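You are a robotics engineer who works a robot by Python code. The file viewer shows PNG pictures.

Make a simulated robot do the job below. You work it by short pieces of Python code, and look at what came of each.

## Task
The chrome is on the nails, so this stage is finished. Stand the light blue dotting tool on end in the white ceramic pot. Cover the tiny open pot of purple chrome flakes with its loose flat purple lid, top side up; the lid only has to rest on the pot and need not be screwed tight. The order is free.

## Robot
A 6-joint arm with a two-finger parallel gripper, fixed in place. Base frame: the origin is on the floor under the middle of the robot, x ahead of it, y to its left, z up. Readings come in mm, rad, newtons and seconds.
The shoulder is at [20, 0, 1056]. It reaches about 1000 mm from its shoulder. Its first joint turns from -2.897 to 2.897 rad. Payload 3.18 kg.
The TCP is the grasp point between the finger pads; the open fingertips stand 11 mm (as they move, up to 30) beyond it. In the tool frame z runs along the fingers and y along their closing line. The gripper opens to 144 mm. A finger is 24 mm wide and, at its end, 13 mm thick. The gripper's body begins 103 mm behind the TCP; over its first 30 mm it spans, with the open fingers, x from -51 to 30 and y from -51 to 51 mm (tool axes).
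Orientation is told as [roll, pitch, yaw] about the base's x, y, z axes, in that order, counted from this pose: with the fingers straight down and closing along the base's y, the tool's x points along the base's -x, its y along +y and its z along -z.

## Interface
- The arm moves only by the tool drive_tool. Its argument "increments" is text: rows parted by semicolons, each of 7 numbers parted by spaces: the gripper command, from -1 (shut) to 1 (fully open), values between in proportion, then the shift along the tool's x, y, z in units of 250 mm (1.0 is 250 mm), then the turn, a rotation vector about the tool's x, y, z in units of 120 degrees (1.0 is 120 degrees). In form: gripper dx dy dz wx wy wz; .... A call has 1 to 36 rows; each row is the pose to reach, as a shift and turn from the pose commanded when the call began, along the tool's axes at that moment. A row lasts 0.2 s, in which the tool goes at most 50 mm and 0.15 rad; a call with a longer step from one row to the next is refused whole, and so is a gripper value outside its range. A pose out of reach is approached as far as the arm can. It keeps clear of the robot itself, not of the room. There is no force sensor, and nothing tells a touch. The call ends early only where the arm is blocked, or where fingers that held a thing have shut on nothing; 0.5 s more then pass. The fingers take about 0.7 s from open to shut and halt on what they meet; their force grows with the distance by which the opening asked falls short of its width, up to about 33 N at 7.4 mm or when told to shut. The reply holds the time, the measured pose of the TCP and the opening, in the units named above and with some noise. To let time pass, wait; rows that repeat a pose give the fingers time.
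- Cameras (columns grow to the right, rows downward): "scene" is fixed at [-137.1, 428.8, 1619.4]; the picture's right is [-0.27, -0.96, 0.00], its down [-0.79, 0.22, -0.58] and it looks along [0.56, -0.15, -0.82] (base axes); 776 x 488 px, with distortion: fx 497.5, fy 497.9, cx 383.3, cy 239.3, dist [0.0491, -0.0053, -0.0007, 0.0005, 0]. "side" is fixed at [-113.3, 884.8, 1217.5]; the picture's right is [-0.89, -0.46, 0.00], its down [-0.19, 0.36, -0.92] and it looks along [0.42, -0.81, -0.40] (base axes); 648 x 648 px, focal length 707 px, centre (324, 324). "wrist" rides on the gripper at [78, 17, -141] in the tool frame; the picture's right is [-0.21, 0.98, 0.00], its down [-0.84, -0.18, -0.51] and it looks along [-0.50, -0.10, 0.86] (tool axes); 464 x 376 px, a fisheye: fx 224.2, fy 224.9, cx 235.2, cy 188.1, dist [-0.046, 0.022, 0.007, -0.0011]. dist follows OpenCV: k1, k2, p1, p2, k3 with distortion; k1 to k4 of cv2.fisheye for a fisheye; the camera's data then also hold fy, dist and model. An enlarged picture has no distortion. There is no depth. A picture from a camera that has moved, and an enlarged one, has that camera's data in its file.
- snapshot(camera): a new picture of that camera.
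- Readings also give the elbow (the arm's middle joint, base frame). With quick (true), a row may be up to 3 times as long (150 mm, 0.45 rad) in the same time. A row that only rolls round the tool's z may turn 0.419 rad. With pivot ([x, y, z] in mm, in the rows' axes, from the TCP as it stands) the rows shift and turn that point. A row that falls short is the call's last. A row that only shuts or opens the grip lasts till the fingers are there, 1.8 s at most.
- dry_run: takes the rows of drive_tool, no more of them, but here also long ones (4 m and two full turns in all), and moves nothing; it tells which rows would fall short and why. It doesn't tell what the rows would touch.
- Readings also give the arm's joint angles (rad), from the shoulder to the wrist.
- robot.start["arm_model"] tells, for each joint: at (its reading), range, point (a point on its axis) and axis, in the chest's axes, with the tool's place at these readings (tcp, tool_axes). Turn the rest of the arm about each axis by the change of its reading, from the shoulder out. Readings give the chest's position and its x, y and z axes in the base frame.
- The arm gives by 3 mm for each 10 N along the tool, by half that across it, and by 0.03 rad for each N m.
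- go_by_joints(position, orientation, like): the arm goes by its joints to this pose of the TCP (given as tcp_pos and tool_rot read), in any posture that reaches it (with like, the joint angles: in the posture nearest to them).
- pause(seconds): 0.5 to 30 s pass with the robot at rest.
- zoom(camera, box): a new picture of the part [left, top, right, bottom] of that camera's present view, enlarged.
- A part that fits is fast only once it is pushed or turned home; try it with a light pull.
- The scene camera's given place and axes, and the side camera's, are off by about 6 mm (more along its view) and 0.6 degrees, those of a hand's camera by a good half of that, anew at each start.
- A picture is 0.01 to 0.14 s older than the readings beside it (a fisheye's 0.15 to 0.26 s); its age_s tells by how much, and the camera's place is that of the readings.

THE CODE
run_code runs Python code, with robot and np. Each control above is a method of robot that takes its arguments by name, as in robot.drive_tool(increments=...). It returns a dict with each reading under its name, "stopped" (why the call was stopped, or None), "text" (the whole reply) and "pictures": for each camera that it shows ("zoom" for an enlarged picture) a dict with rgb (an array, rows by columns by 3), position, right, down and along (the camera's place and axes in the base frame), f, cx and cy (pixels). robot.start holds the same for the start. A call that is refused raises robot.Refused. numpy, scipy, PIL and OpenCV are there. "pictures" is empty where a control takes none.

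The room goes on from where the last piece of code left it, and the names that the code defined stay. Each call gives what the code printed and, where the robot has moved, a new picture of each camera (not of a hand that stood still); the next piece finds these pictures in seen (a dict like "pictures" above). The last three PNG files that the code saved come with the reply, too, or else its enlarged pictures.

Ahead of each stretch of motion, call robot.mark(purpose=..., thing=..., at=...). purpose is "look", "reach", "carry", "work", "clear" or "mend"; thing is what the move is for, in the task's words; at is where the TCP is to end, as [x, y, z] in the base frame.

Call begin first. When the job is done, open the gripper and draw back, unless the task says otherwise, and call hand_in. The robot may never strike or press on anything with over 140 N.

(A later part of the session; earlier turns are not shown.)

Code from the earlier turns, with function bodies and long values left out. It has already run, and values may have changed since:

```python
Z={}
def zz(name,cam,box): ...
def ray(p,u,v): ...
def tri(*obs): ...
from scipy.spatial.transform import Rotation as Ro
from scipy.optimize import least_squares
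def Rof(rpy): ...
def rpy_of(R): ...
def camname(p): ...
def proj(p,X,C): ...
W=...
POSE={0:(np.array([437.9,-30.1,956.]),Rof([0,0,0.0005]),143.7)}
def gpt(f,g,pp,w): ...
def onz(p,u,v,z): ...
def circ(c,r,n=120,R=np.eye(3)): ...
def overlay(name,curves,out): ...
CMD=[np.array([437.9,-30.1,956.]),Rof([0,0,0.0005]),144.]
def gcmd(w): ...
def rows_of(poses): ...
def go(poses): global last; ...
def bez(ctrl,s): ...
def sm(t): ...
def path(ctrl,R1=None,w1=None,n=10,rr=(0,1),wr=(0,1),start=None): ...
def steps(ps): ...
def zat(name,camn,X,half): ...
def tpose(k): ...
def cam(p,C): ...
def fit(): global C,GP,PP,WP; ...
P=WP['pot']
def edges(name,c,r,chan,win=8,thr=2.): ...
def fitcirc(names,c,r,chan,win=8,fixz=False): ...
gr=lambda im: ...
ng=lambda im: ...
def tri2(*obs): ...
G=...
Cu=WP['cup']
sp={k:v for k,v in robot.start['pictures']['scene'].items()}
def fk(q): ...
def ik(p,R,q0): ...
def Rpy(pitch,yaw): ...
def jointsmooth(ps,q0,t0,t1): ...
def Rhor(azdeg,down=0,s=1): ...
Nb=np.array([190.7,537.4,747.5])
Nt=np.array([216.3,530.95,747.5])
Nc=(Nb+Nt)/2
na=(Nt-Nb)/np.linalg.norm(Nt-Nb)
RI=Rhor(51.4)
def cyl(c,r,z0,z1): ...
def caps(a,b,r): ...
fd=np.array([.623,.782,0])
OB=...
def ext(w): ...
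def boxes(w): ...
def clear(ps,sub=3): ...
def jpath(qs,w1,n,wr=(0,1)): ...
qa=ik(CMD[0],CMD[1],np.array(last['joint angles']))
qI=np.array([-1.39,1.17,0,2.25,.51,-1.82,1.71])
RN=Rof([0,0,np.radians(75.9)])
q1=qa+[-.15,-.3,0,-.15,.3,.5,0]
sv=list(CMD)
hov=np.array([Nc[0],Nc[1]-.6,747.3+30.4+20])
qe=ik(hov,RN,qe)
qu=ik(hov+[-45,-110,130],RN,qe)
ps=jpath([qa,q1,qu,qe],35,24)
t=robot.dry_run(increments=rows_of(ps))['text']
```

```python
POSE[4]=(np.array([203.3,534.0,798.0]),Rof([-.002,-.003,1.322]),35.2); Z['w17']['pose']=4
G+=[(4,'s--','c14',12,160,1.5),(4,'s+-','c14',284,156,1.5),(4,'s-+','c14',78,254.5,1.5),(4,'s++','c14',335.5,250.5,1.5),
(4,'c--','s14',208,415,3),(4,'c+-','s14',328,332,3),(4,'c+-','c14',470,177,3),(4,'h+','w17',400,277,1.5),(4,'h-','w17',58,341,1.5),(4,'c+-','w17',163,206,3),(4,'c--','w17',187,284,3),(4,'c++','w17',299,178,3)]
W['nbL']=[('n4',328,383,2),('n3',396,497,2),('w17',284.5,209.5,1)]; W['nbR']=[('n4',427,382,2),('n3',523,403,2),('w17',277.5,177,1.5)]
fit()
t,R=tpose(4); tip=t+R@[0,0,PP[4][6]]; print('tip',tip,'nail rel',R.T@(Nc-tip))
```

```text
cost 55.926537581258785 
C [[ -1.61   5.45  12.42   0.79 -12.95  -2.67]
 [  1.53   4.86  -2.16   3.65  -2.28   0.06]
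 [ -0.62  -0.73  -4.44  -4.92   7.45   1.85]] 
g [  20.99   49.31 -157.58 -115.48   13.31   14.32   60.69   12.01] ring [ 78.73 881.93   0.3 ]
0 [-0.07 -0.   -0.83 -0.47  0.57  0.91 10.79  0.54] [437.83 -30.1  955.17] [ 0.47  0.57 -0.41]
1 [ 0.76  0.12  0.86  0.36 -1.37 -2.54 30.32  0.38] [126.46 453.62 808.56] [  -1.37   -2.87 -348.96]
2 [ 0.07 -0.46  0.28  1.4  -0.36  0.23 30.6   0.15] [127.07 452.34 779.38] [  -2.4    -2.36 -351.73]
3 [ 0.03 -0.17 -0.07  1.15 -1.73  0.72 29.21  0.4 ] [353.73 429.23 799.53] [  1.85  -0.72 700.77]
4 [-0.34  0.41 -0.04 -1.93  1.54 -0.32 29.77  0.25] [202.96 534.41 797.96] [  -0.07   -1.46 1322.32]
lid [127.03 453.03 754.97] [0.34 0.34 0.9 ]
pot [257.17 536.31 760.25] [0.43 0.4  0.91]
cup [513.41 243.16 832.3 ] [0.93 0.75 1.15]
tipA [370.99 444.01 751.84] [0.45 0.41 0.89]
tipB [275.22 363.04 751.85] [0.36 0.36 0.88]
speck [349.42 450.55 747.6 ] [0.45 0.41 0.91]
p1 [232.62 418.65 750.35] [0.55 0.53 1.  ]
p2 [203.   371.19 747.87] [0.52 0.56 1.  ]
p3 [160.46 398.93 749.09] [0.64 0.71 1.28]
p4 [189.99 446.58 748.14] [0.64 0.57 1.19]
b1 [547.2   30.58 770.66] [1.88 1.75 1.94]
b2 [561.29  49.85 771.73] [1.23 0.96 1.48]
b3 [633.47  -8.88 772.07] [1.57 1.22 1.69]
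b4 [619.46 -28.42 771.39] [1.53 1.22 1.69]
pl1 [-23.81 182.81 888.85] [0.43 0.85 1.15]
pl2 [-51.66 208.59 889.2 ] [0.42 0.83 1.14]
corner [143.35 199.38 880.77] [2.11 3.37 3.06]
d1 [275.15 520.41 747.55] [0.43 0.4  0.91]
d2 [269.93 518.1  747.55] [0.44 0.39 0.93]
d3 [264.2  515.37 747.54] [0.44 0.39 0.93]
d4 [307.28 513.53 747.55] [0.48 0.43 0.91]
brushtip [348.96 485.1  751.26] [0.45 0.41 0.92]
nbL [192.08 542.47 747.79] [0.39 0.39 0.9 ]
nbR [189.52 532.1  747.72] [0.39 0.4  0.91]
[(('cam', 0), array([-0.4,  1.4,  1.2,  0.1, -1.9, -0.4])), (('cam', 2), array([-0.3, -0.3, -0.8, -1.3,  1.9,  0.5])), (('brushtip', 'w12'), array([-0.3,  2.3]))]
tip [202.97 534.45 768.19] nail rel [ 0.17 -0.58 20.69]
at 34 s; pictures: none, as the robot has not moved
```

```python
tgt=CMD[0]+na*0.55+[0,0,-20.6]
go(path([tgt],n=5)+[(tgt,RN,35),(tgt,RN,30),(tgt,RN,24)])
zat('s15','side',Nc+[0,0,15],35)
zat('w18','wrist',Nc+[0,0,5],40)
```

```text
time: 35.9
tcp_pos: [202.7, 534.3, 778.6]
tool_rot: [0.0, -0.003, 1.321]
gripper_width: 25.0
joint angles: [-1.239, 0.862, 0.0, 1.6, 0.002, 0.677, -0.086]
elbow: [126.2, 307.0, 1282.0]
joints allow a turn about the tool's z of: [2.967, -2.793]
chest position: [-0.7, 0.1, 1055.9]
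chest axes: [[1.0, 0.0, 0.0001], [0.0, 1.0, 0.0001], [-0.0001, -0.0001, 1.0]]
stopped None cmd [204.03 533.44 777.1 ] [0.0, 0.0, 1.3247]
at 36 s; pictures: scene, wrist, side, s15.png, w18.png
```

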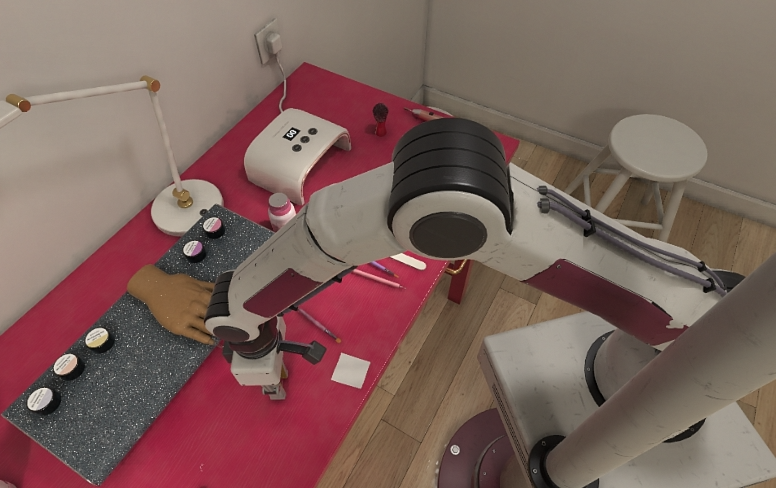

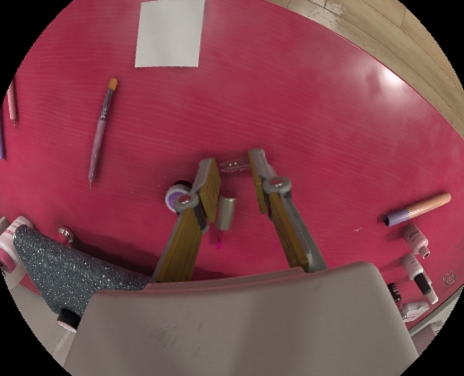

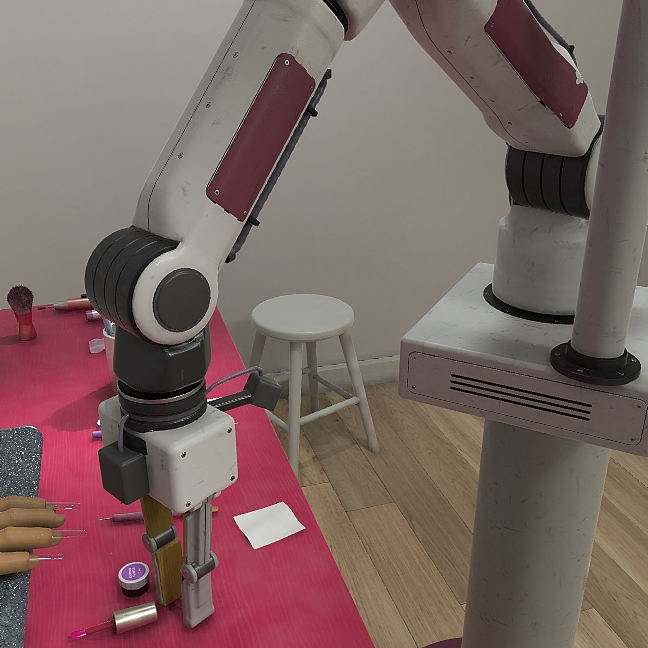

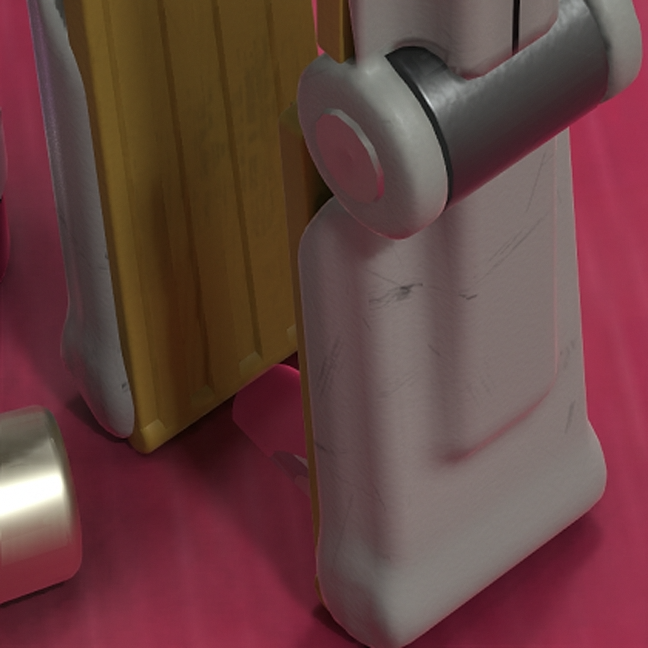

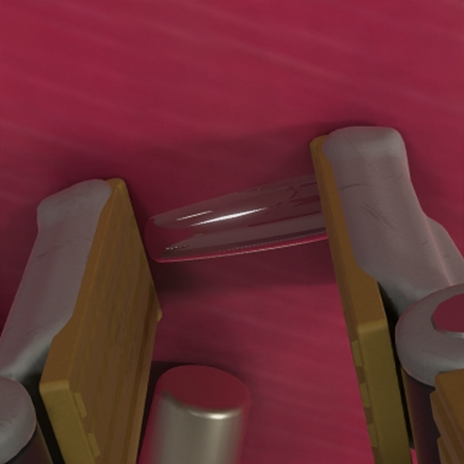

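```python
bn=np.array([np.cos(np.radians(50.8)),np.sin(np.radians(50.8)),0]); bt=np.array([bn[1],-bn[0],0])
E=np.r_[WP['b1'][:2],772]+bt*22
robot.mark(purpose='mend',thing='nail tip, to the edge of the buffer block for a new grip',at=[float(v) for v in E+bn*3+[0,0,30]])
p0=CMD[0].copy(); ps=path([p0+[0,0,30],p0+[-3,-12,42]],n=5); clear(ps); go(ps)
zat('s16','side',CMD[0]+[0,0,-20],35)
zat('w19','wrist',CMD[0]+[0,0,-25],40)
zat('bl2','scene',[580,10,765],25)
```

```text
clearance {'pot': (11.8, 1), 'cap': (8.7, 1), 'rest': (74.9, 1), 'index': (41.6, 1), 'ring': (40.4, 1), 'little': (51.6, 1), 'mid': (41.5, 1)}
time: 37.3
tcp_pos: [202.2, 521.4, 819.1]
tool_rot: [-0.002, -0.005, 1.321]
gripper_width: 25.0
joint angles: [-1.236, 0.766, 0.0, 1.655, 0.0, 0.717, -0.087]
elbow: [119.2, 282.1, 1312.1]
joints allow a turn about the tool's z of: [2.967, -2.793]
chest position: [-0.6, 0.2, 1055.9]
chest axes: [[1.0, 0.0, 0.0], [0.0, 1.0, 0.0], [0.0, 0.0, 1.0]]
stopped None cmd [201.03 521.44 819.1 ] [0.0, 0.0, 1.3247]
at 37 s; pictures: scene, wrist, side, s16.png, w19.png, bl2.png
```

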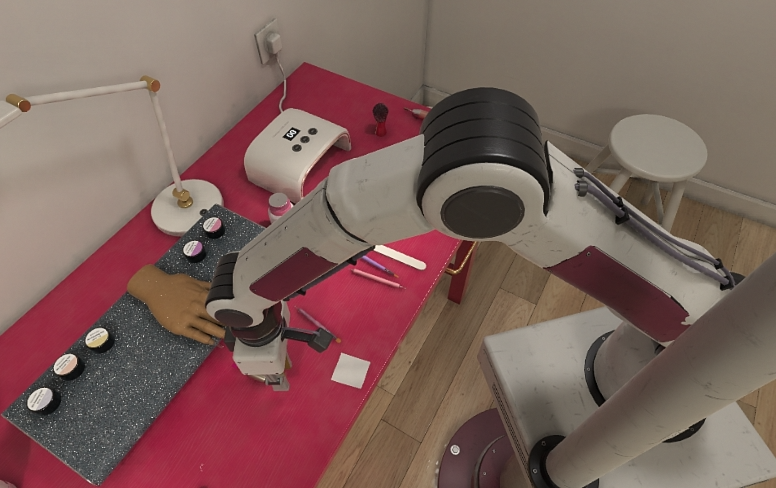

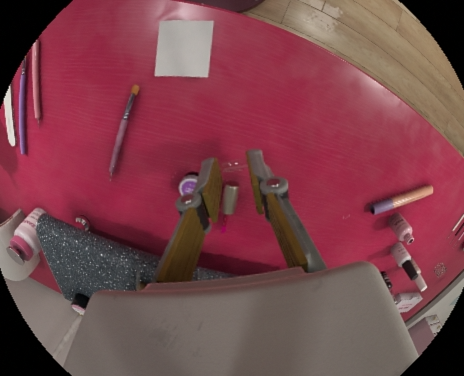

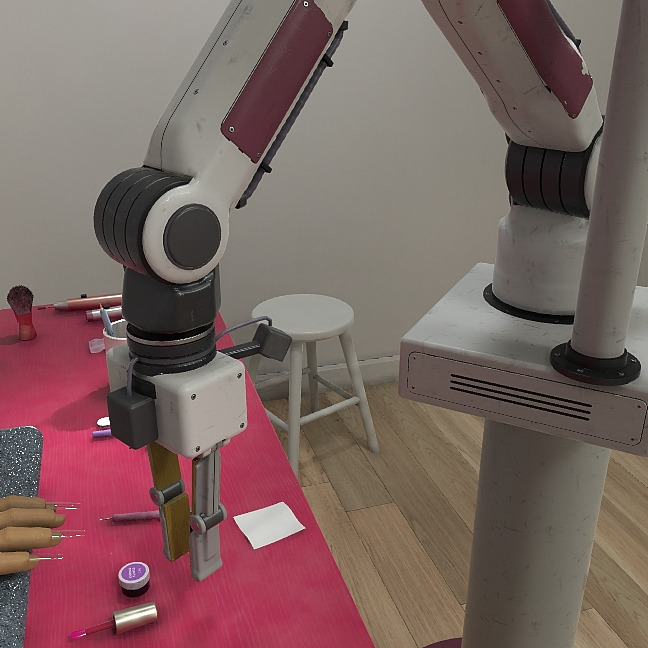

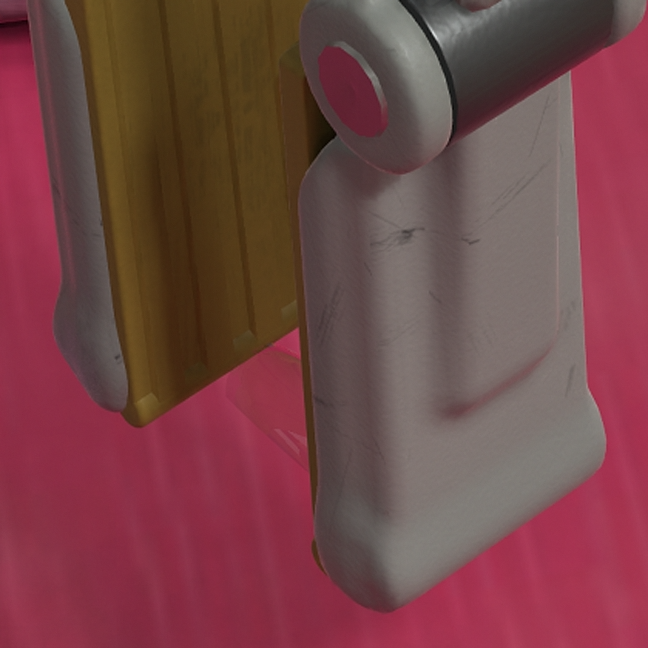

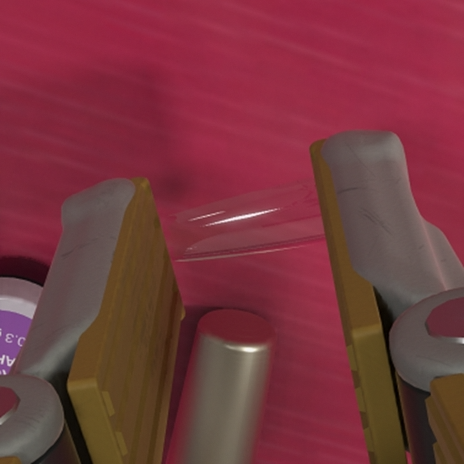

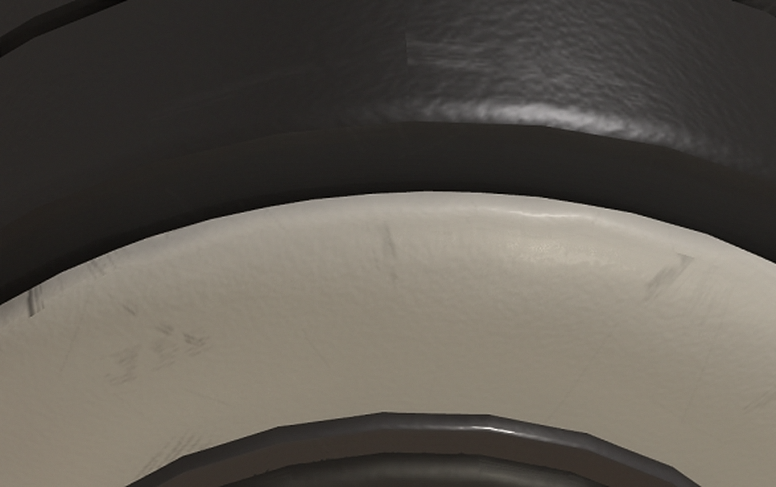

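```python
RBk=Rof([0,0,np.radians(-39.2)]); hov=E+bn*3.2+[0,0,30+10]
p0=CMD[0].copy(); ps=path([p0+[0,-130,50],hov+[-130,130,90],hov+[0,0,70],hov],RBk,n=24); steps(ps); clear(ps)
t=robot.dry_run(increments=rows_of(ps))['text']; print(t)
for p,R,w in ps[::3]: print(p, p+R@[90,17,-130])
if t.startswith('every'):
    go(ps)
    zat('s17','side',E+[0,0,25],40)
    zat('c17','scene',E+[0,0,25],25)
    zat('w20','wrist',E+[0,0,15],65)
```

```text
max step 41.188643139225775 0.1252639873638018
clearance {'cup': (56.7, 15), 'pot': (29.5, 1), 'cap': (35.7, 1), 'block': (7.5, 24), 'index': (55.0, 1), 'ring': (57.1, 1), 'mid': (66.9, 1)}
every row is in reach
[201.09 518.31 820.29] [161.83 435.56 950.29]
[209.4  475.93 834.39] [159.08 399.4  964.39]
[245.77 399.59 853.44] [177.21 338.85 983.44]
[308.63 307.5  869.08] [223.66 273.32 999.08]
[386.02 212.32 877.42] [ 294.43  211.56 1007.42]
[464.65 124.67 875.36] [ 378.62  156.08 1005.36]
[530.54  55.44 858.94] [457.38 110.55 988.94]
[564.51  20.93 824.67] [502.78  88.6  954.67]
time: 42.6
tcp_pos: [566.0, 20.0, 812.3]
tool_rot: [0.005, -0.001, -0.679]
gripper_width: 25.0
joint angles: [-0.035, 0.768, 0.0, 1.679, 0.005, 0.693, 0.71]
elbow: [319.3, 9.7, 1313.8]
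joints allow a turn about the tool's z of: [2.269, -3.665]
chest position: [-0.6, 0.2, 1055.9]
chest axes: [[1.0, 0.0, 0.0], [0.0, 1.0, 0.0], [0.0, 0.0, 1.0]]
stopped None cmd [566.27  19.16 812.  ] [0.0, 0.0, -0.6842]
at 43 s; pictures: scene, wrist, side, s17.png, c17.png, w20.png
```

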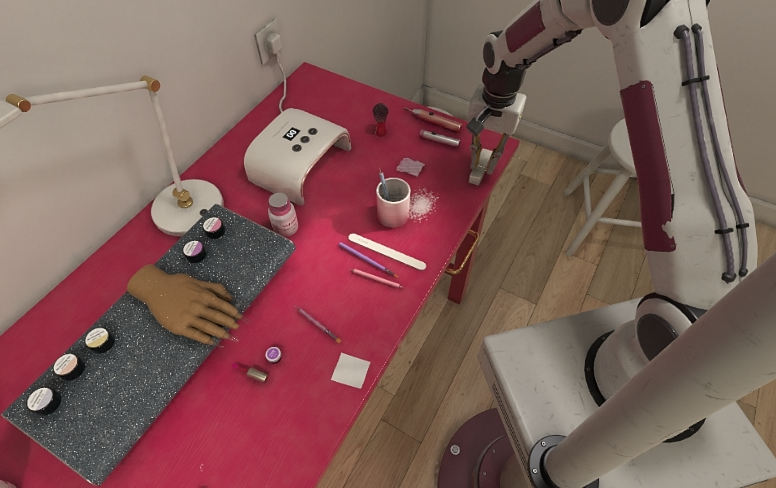

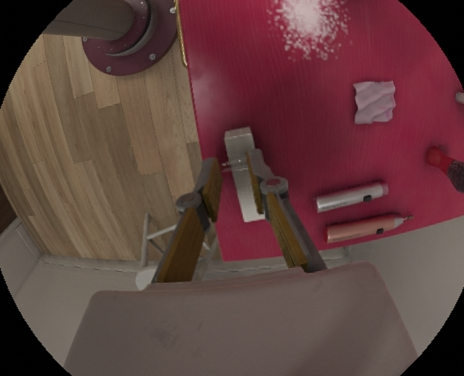

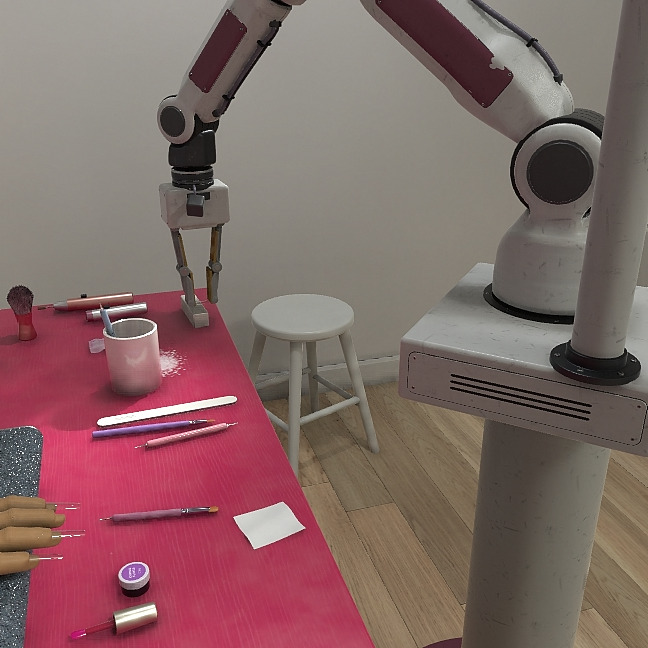

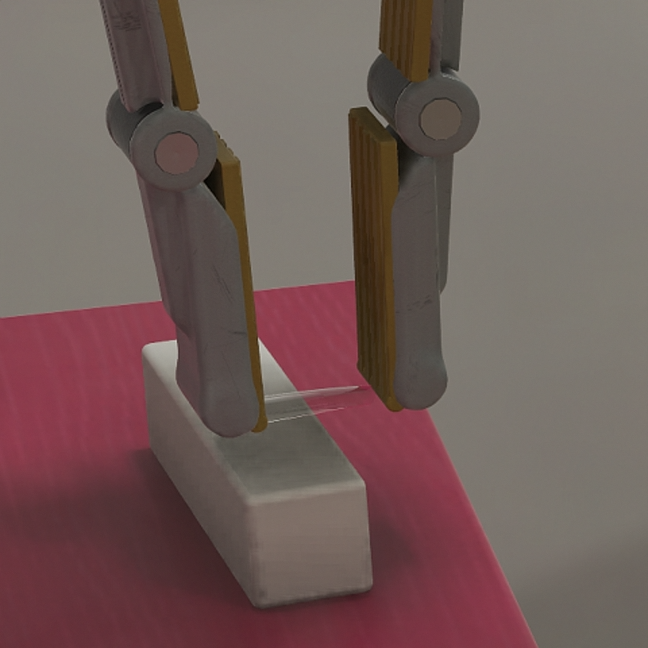

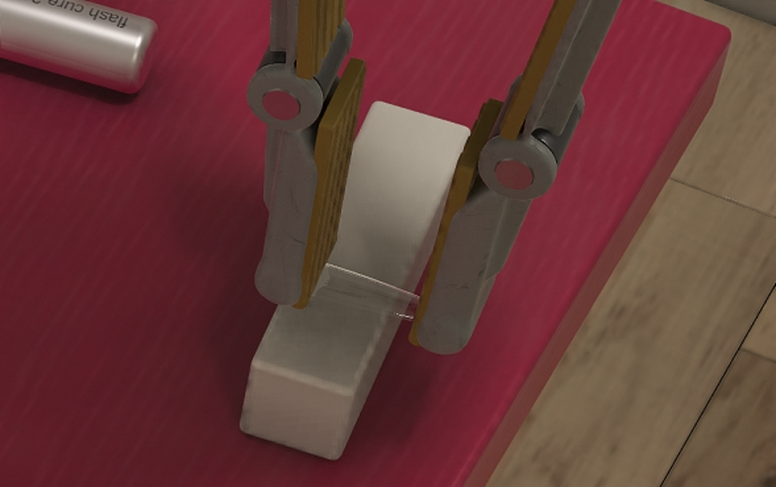

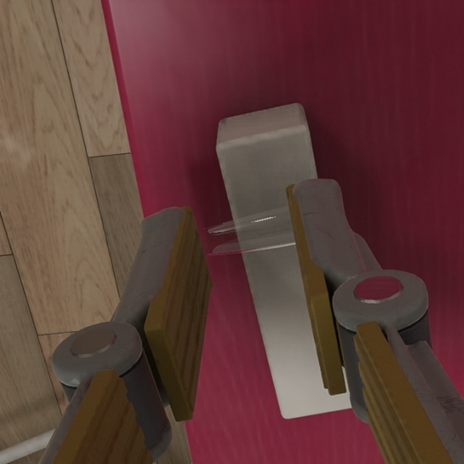

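```python
POSE[5]=(np.array([566.2,19.7,812.1]),Rof([.004,-.001,-.680]),25.0); Z['w20']['pose']=5
G+=[(5,'h+','s17',177,153,1.5),(5,'h-','s17',440,119,1.5),(5,'h+','c17',281,103,1.5),(5,'h-','c17',514,174,1.5),(5,'h+','w20',378,288,1.5),(5,'h-','w20',93,343,1.5),
(5,'c--','s17',358,367,3),(5,'c+-','s17',390,412,3),(5,'c++','s17',265,431,3),(5,'c++','c17',307,308,3),(5,'c+-','c17',409,342,3),(5,'c+-','w20',191,206,3),(5,'c--','w20',213,284,3),(5,'c++','w20',286,186,3)]
for n in ['b1','b2','b3','b4']: W[n]=[(a,b,c,d*2) for a,b,c,d in W[n]]
W['nb5']=[('c17',327,264,1.5),('w20',299,242,4)]; W.pop('nb5')
fit()
# edges: (pic,u,v,cornerA,cornerB) corner=(along 0/1, inner 0/1, top 0/1), silhouette flag
ED=[('w20',219,162,(0,0,1),(1,0,1)),('w20',279,408,(0,0,1),(1,0,1)),('w20',295,417,(1,0,1),(1,1,1)),('w20',345,408,(1,0,1),(1,1,1)),('w20',230,116,(0,0,0),(0,1,0)),('w20',292,103.5,(0,0,0),(0,1,0)),('w20',316,170,(0,1,1),(1,1,1)),
('c17',370,110,(0,1,1),(1,1,1)),('c17',254,357,(0,1,1),(1,1,1)),('c17',385,102,(1,0,1),(1,1,1)),('c17',460,124,(1,0,1),(1,1,1)),('c17',250,435,(0,0,0),(0,1,0)),('c17',330,459,(0,0,0),(0,1,0)),('c17',345,450,(0,0,0),(1,0,0)),('c17',398,325,(0,0,0),(1,0,0)),
('bl1',277,177,(0,0,1),(1,0,1)),('bl1',418,368,(0,0,1),(1,0,1)),('bl1',135,187,(1,0,1),(1,1,1)),('bl1',260,169.5,(1,0,1),(1,1,1)),('bl1',424.5,390,(0,0,0),(0,0,1)),('bl1',432,505,(0,0,0),(0,0,1)),('bl1',125,205,(1,1,0),(1,1,1)),('bl1',135,320,(1,1,0),(1,1,1)),('bl1',140,336,(0,1,0),(1,1,0)),('bl1',270,534,(0,1,0),(1,1,0))]
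def bc(x,c,rr=0):
    t=np.array([np.cos(x[2]),np.sin(x[2]),0]);n=np.array([-t[1],t[0],0])
    return np.array([x[0],x[1],0])+t*(x[3]-rr if c[0] else rr)+n*(x[4]-rr if c[1] else rr)+[0,0,x[5]-rr if c[2] else x[6]+rr]
def f(x):
    r=[]
    for nme,a,b,c0,c1 in ED:
        o,_=cam(Z[nme],C); d=onz(Z[nme],a,b,760)-o; A_=bc(x,c0,1.5);B_=bc(x,c1,1.5); m=np.cross(d,B_-A_); m/=np.linalg.norm(m)
        cen=(bc(x,(0,0,0))+bc(x,(1,1,1)))/2; m*=np.sign(m@(cen-o)); r.append(m@(A_-o)-1.5)
    return np.array(r)
S=least_squares(f,[547,30,-.68,95,25,772,747]); BX=S.x; print(BX,np.degrees(BX[2]),S.fun)
t,R=tpose(5); tip=t+R@[0,0,PP[5][6]]; print('tip',tip,'corner rel',R.T@(bc(BX,(0,0,1))-tip),R.T@(bc(BX,(1,0,1))-tip))
```

```text
cost 59.21184673879111 
C [[ -1.54   5.17  12.3    0.61 -13.01  -2.68]
 [  1.52   5.11  -2.24   4.2   -2.24   0.19]
 [ -0.68  -0.84  -4.54  -5.59   7.73   2.07]] 
g [  20.99   49.28 -157.62 -115.53   13.35   14.25   60.77   12.01] ring [ 78.72 882.17   0.3 ]
0 [-0.15  0.12 -0.51 -0.31  0.01  0.72 10.78  0.61] [437.75 -29.98 955.49] [ 0.31  0.01 -0.22]
1 [ 0.8   0.09  0.84  0.49 -1.43 -2.71 30.3   0.48] [126.5  453.59 808.54] [  -1.5    -2.92 -348.78]
2 [ 0.13 -0.5   0.29  1.51 -0.41  0.23 30.6   0.24] [127.13 452.3  779.39] [  -2.51   -2.41 -351.73]
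3 [ 0.04 -0.17 -0.01  1.05 -1.81  0.66 29.21  0.48] [353.74 429.23 799.59] [  1.95  -0.8  700.84]
4 [-0.33  0.39  0.05 -1.98  1.56 -0.3  29.78  0.34] [202.97 534.39 798.05] [  -0.02   -1.44 1322.3 ]
5 [ 0.03  0.   -0.38  0.13 -0.1   0.25 29.26 -0.18] [566.23  19.7  811.72] [   3.88   -1.1  -680.25]
lid [127.04 453.01 755.09] [0.33 0.33 0.89]
pot [257.16 536.29 760.41] [0.41 0.38 0.9 ]
cup [513.25 243.22 832.67] [0.89 0.73 1.11]
tipA [370.94 443.99 752.08] [0.42 0.37 0.87]
tipB [275.19 363.03 752.09] [0.34 0.34 0.86]
speck [349.37 450.54 747.83] [0.42 0.37 0.9 ]
p1 [232.62 418.63 750.53] [0.54 0.52 0.99]
p2 [203.03 371.15 748.03] [0.51 0.55 0.99]
p3 [160.47 398.92 749.25] [0.63 0.7  1.27]
p4 [189.99 446.56 748.3 ] [0.64 0.56 1.18]
b1 [546.9   30.79 771.22] [3.42 3.26 3.35]
b2 [561.16  49.96 772.23] [2.17 1.72 2.39]
b3 [633.27  -8.72 772.65] [2.8  2.16 2.75]
b4 [619.26 -28.25 771.97] [2.76 2.21 2.79]
pl1 [-23.81 182.73 888.96] [0.43 0.85 1.13]
pl2 [-51.66 208.51 889.28] [0.42 0.82 1.13]
corner [143.35 199.34 880.96] [2.11 3.37 3.05]
d1 [275.11 520.39 747.77] [0.41 0.37 0.9 ]
d2 [269.89 518.08 747.77] [0.42 0.37 0.92]
d3 [264.16 515.34 747.76] [0.42 0.37 0.92]
d4 [307.25 513.51 747.77] [0.46 0.4  0.9 ]
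brushtip [348.92 485.07 751.48] [0.42 0.37 0.91]
nbL [192.08 542.45 747.94] [0.38 0.38 0.89]
nbR [189.52 532.09 747.87] [0.38 0.38 0.9 ]
[(('cam', 0), array([-0.4,  1.3,  1.2,  0.1, -1.9, -0.4])), (('cam', 2), array([-0.3, -0.4, -0.8, -1.5,  2. ,  0.5])), (('brushtip', 'w12'), array([-0.3,  2.3]))]
[546.02  30.71  -0.68  93.97  24.63 772.57 747.33] -38.99105548437538 [-0.5  -0.46  0.15  0.01 -0.06 -0.27  0.62 -0.16  0.04 -0.04 -0.02  0.22 -0.02  0.34 -0.22  0.06  0.08  0.05 -0.06  0.42  0.31 -0.19 -0.18 -0.07 -0.08]
tip [566.32  19.77 782.45] corner rel [22.67 -4.31  9.84] [-71.29  -4.34   9.95]
at 43 s; pictures: none, as the robot has not moved
```

```python
tgt=CMD[0]-bn*0.8+[0,0,-9.5]
go(path([tgt],n=4)+[(tgt,RBk,24),(tgt,RBk,29),(tgt,RBk,34),(tgt+[0,0,1],RBk,34),(tgt+[0,0,8],RBk,34),(tgt+[0,0,18],RBk,34)])
zat('s18','side',E+[0,0,5],25)
zat('c18','scene',E+[0,0,5],15)
zat('w21','wrist',E+[0,0,0],35)
```

```text
time: 45.4
tcp_pos: [564.1, 19.1, 821.5]
tool_rot: [0.004, -0.001, -0.688]
gripper_width: 33.8
joint angles: [-0.031, 0.75, 0.0, 1.682, 0.007, 0.705, 0.716]
elbow: [315.5, 8.3, 1319.3]
joints allow a turn about the tool's z of: [2.269, -3.665]
chest position: [-0.6, 0.2, 1055.9]
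chest axes: [[1.0, 0.0, 0.0], [0.0, 1.0, 0.0], [0.0, 0.0, 1.0]]
stopped None cmd [565.76  18.54 820.5 ] [0.0, 0.0, -0.6842]
at 45 s; pictures: scene, wrist, side, s18.png, c18.png, w21.png
```

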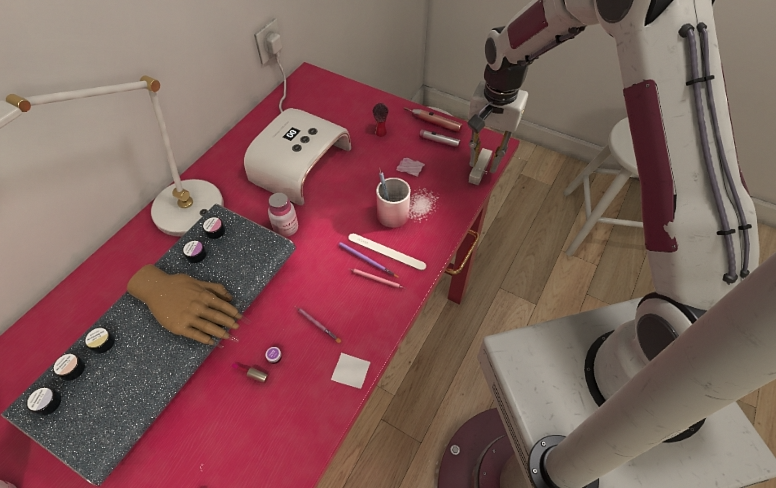

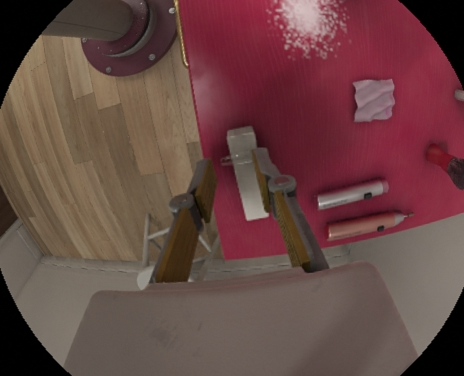

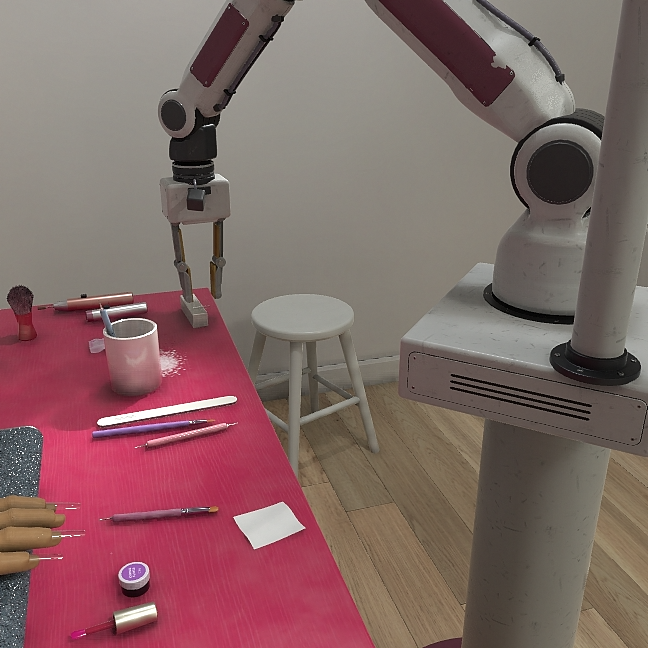

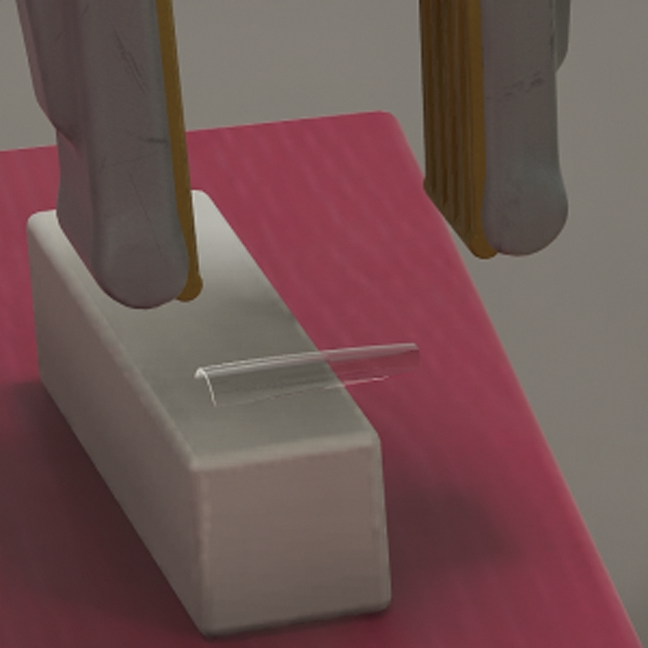

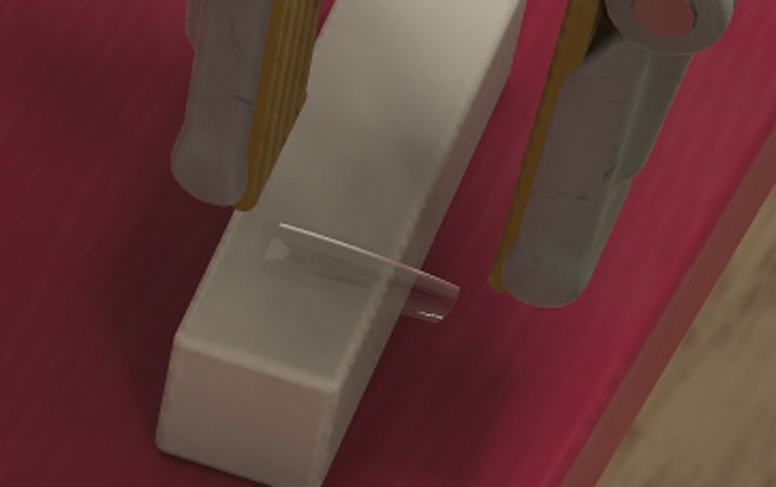

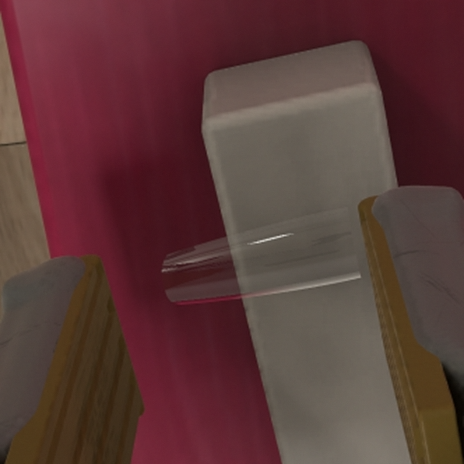

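```python
bt=np.array([np.cos(BX[2]),np.sin(BX[2]),0]);bn=np.array([-bt[1],bt[0],0]);b0=bc(BX,(0,0,1))
rel=lambda X:np.array([(X-b0)@bt,(X-b0)@bn,X[2]-b0[2]])
print('tip corners',rel(onz(Z['c18'],459,287,774)),rel(onz(Z['c18'],439,323,773.1)),'base',rel(onz(Z['s18'],214,404,772.7)))
print('table edge',rel(onz(Z['c17'],460,487,747.5)),rel(onz(Z['c17'],590,270,747.5)),rel(onz(Z['c17'],728,40,747.5)))
e0=onz(Z['c17'],460,487,747.5);e1=onz(Z['c17'],728,40,747.5);et=(e1-e0)/np.linalg.norm(e1-e0);en=np.array([-et[1],et[0],0]); print(e0,e1,np.degrees(np.arctan2(et[1],et[0])))
OB['table']=np.array([e1-et*a+en*b-[0,0,c] for a in range(0,900,8) for b,c in [(0,0),(0,20),(10,0),(25,0),(50,0),(80,0),(120,0),(160,0),(200,0)]])
print('handle',onz(sp,476,232,690),onz(sp,447,271,690))
RG=Rhor(np.degrees(BX[2])+90)
Ntip=b0+bt*22.7-bn*10+[0,0,1.7]
pre=Ntip-bt*3.2-bn*(10+29)
qa=ik(CMD[0],CMD[1],np.array(last['joint angles'])); qe=ik(pre,RG,np.array([.54,1.34,0,1.83,-1.44,-1.57,1.55]))
q2=ik(pre-bn*50+[0,0,50],Rhor(np.degrees(BX[2])+90,25),qe); q1=qa+[.05,-.12,0,.2,0,-.8,0]
print(qa,q2,qe)
ps=jpath([qa,q1,q2,qe],14,22,(.3,.8)); ps[-1]=(pre,RG,14); steps(ps); clear(ps)
for p,R,w in ps[::2]: print(rel(p+R[:,2]*30),R[:,2])
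print(robot.dry_run(increments=rows_of(ps))['text'])
```

```text
tip corners [23.81 -8.83  1.43] [16.82 -8.17  0.53] base [16.81 18.38  0.13]
table edge [  4.51 -28.27 -25.07] [ 84.01 -36.66 -25.07] [174.62 -46.28 -25.07]
[531.73   5.9  747.5 ] [ 652.62 -115.13  747.5 ] -45.03378808572914
handle [462.29  60.23 690.  ] [380.84 158.32 690.  ]
[-0.03  0.75 -0.    1.68  0.    0.71  0.72] [ 0.64  0.91 -0.    2.12 -1.59 -1.13  1.69] [ 0.58  1.33 -0.    1.87 -1.47 -1.58  1.52]
max step 29.215502245582254 0.15914155489232537
clearance {'block': (15.1, 15), 'table': (5.8, 22)}
[25.59  4.47 18.21] [ 0.01  0.   -1.  ]
[47.06 12.27 20.34] [ 0.11 -0.   -0.99]
[92.02 14.24 24.41] [ 0.27 -0.03 -0.96]
[150.93   3.64  29.88] [ 0.46 -0.06 -0.88]
[194.94  -9.31  31.48] [ 0.64 -0.02 -0.77]
[193.74 -13.07  22.06] [ 0.74  0.15 -0.66]
[146.24 -12.21   9.13] [ 0.74  0.41 -0.53]
[ 85.15 -15.04   5.65] [ 0.69  0.63 -0.36]
[ 42.39 -19.69   7.79] [ 0.64  0.74 -0.19]
[ 24.04 -20.92   6.37] [ 0.63  0.78 -0.07]
[ 19.76 -19.37   2.45] [ 0.63  0.78 -0.01]
every row is in reach
at 45 s; pictures: scene, wrist, side
```

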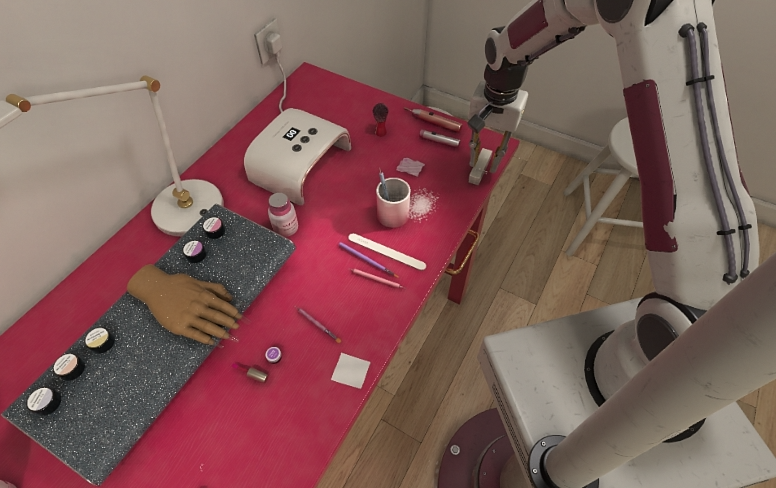

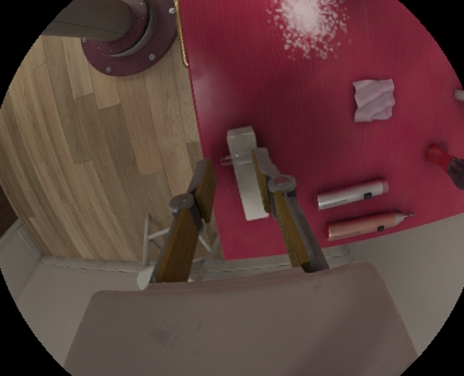

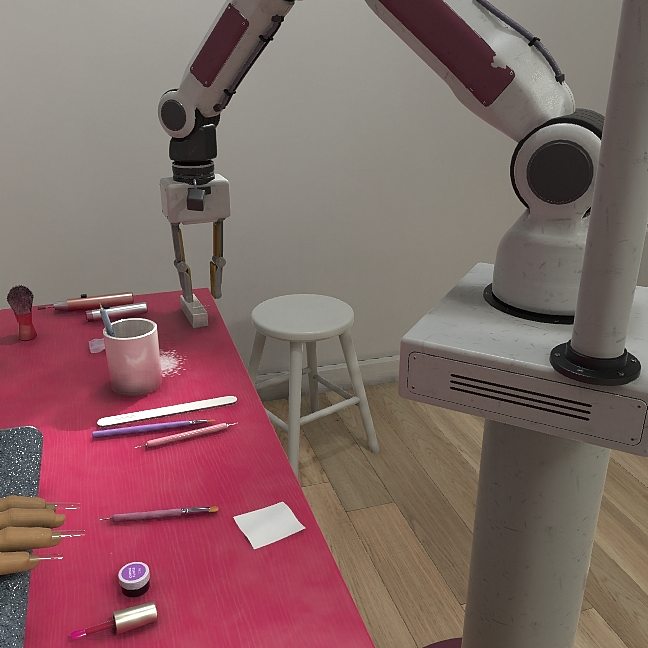

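```python
def hybrid(qs,ctrl,w1,n,wr=(0,1),off=np.array([0,0,29.])):
    out=[]; q=qs[0].copy(); c=[CMD[0]+CMD[1]@off]+list(ctrl)
    for i in range(1,n+1):
        s=sm(i/n); qq=bez(qs,s); X=bez(c,s)
        def f(x):
            a,b,_=fk(np.r_[x[0],x[1],0,x[2],qq[4:]]); return a+b@off-X
        x=least_squares(f,q[[0,1,3]]).x; q=np.r_[x[0],x[1],0,x[2],qq[4:]]; a,b,_=fk(q)
        out.append((a,Ro.from_matrix(b).as_matrix(),CMD[2]+(w1-CMD[2])*np.clip((i/n-wr[0])/(wr[1]-wr[0]),0,1)))
    return out
Ntip=b0+bt*22.0-bn*9+[0,0,1.7]; ft=Ntip-bt*3.2-bn*10; pre=ft-bn*29
qe=ik(pre,RG,qe); q1=qa+[0,0,0,0,-.3,-.9,.1]
ps=hybrid([qa,q1,q2,qe],[ft+bn*5+[0,0,55],ft-bn*40+[0,0,40],ft],15,23,(.3,.8)); ps[-1]=(pre,RG,15); steps(ps); clear(ps)
for p,R,w in ps[::2]: print(rel(p+R[:,2]*30),R[:,2],R[:,0])
t=robot.dry_run(increments=rows_of(ps))['text']; print(t)
```

```text
max step 7.380237856039512 0.1475936647050833
clearance {'block': (14.9, 23), 'table': (5.3, 23)}
[22.94  2.69 18.55] [ 0.01 -0.   -1.  ] [-0.78  0.63 -0.01]
[22.52  0.46 22.87] [ 0.08 -0.02 -1.  ] [-0.79  0.61 -0.08]
[21.84 -4.14 29.41] [ 0.21 -0.04 -0.98] [-0.81  0.56 -0.19]
[ 21.07 -11.    35.63] [ 0.36 -0.02 -0.93] [-0.8   0.5  -0.32]
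[ 20.34 -19.22  39.37] [ 0.49  0.08 -0.87] [-0.77  0.49 -0.39]
[ 19.73 -27.09  39.37] [ 0.58  0.25 -0.77] [-0.74  0.56 -0.38]
[ 19.29 -32.61  35.42] [ 0.63  0.45 -0.63] [-0.72  0.64 -0.27]
[ 19.01 -34.2   28.28] [ 0.65  0.61 -0.45] [-0.72  0.68 -0.12]
[ 18.87 -31.56  19.41] [ 0.64  0.72 -0.26] [-0.75  0.66 -0.02]
[ 18.81 -26.05  10.72] [ 0.63  0.77 -0.11] [-0.77  0.64  0.01]
[ 18.8  -20.45   4.2 ] [ 0.63  0.78 -0.03] [-0.78  0.63  0.  ]
[ 18.8 -18.    1.7] [ 0.63  0.78 -0.  ] [-0.78  0.63  0.  ]
every row is in reach
at 45 s; pictures: scene, wrist, side
```

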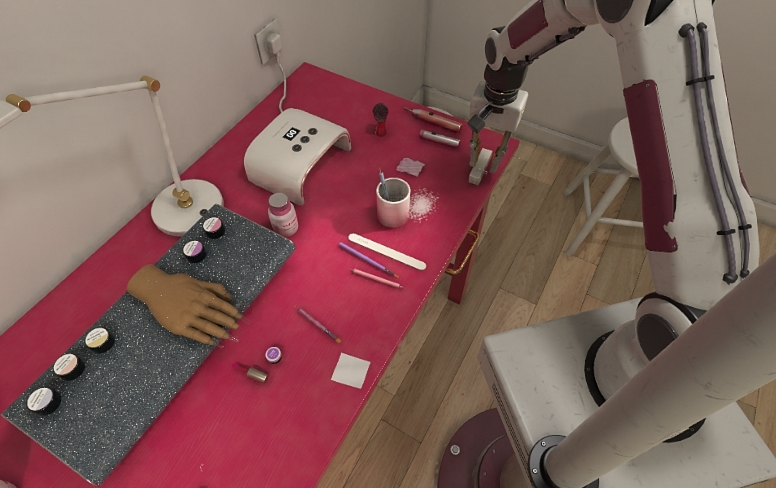

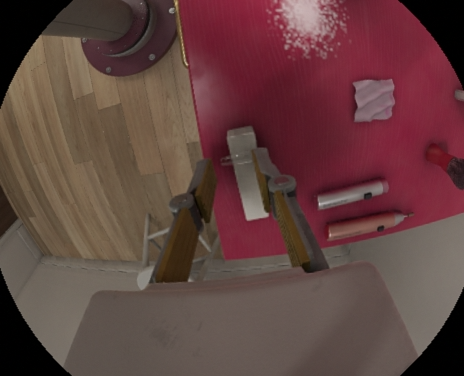

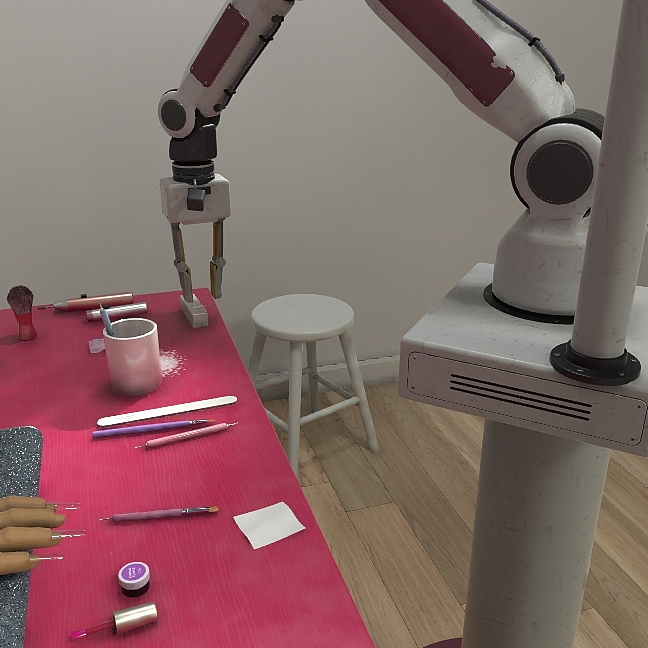

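```python
Z['S0']=dict(robot.start['pictures']['scene']);Z['D0']=dict(robot.start['pictures']['side'])
st=tri2(('S0',652,148),('D0',302,316)); print('stool',st)
if st[0][2]<620:
    robot.mark(purpose='mend',thing='nail tip, gripped anew by its free end',at=[float(v) for v in pre+bn*17])
    go(ps)
    zat('s19','side',ft-bn*25,45)
    zat('c19','scene',ft-bn*25,22)
    zat('w22','wrist',ft-bn*10,55)
```

```text
stool (array([ 799.7 , -727.97,  433.31]), [0.72, 0.72])
time: 50.3
tcp_pos: [530.3, -19.2, 774.7]
tool_rot: [1.573, 0.001, -0.683]
gripper_width: 14.1
joint angles: [0.581, 1.33, 0.0, 1.869, -1.47, -1.578, 1.513]
elbow: [346.2, -214.7, 1111.8]
joints allow a turn about the tool's z of: [1.396, -4.363]
chest position: [-0.6, 0.2, 1055.9]
chest axes: [[1.0, 0.0, 0.0], [0.0, 1.0, 0.0], [0.0, 0.0, 1.0]]
stopped None cmd [530.43 -18.43 774.27] [1.5708, 0.0, -0.6805]
at 50 s; pictures: scene, wrist, side, s19.png, c19.png, w22.png
```

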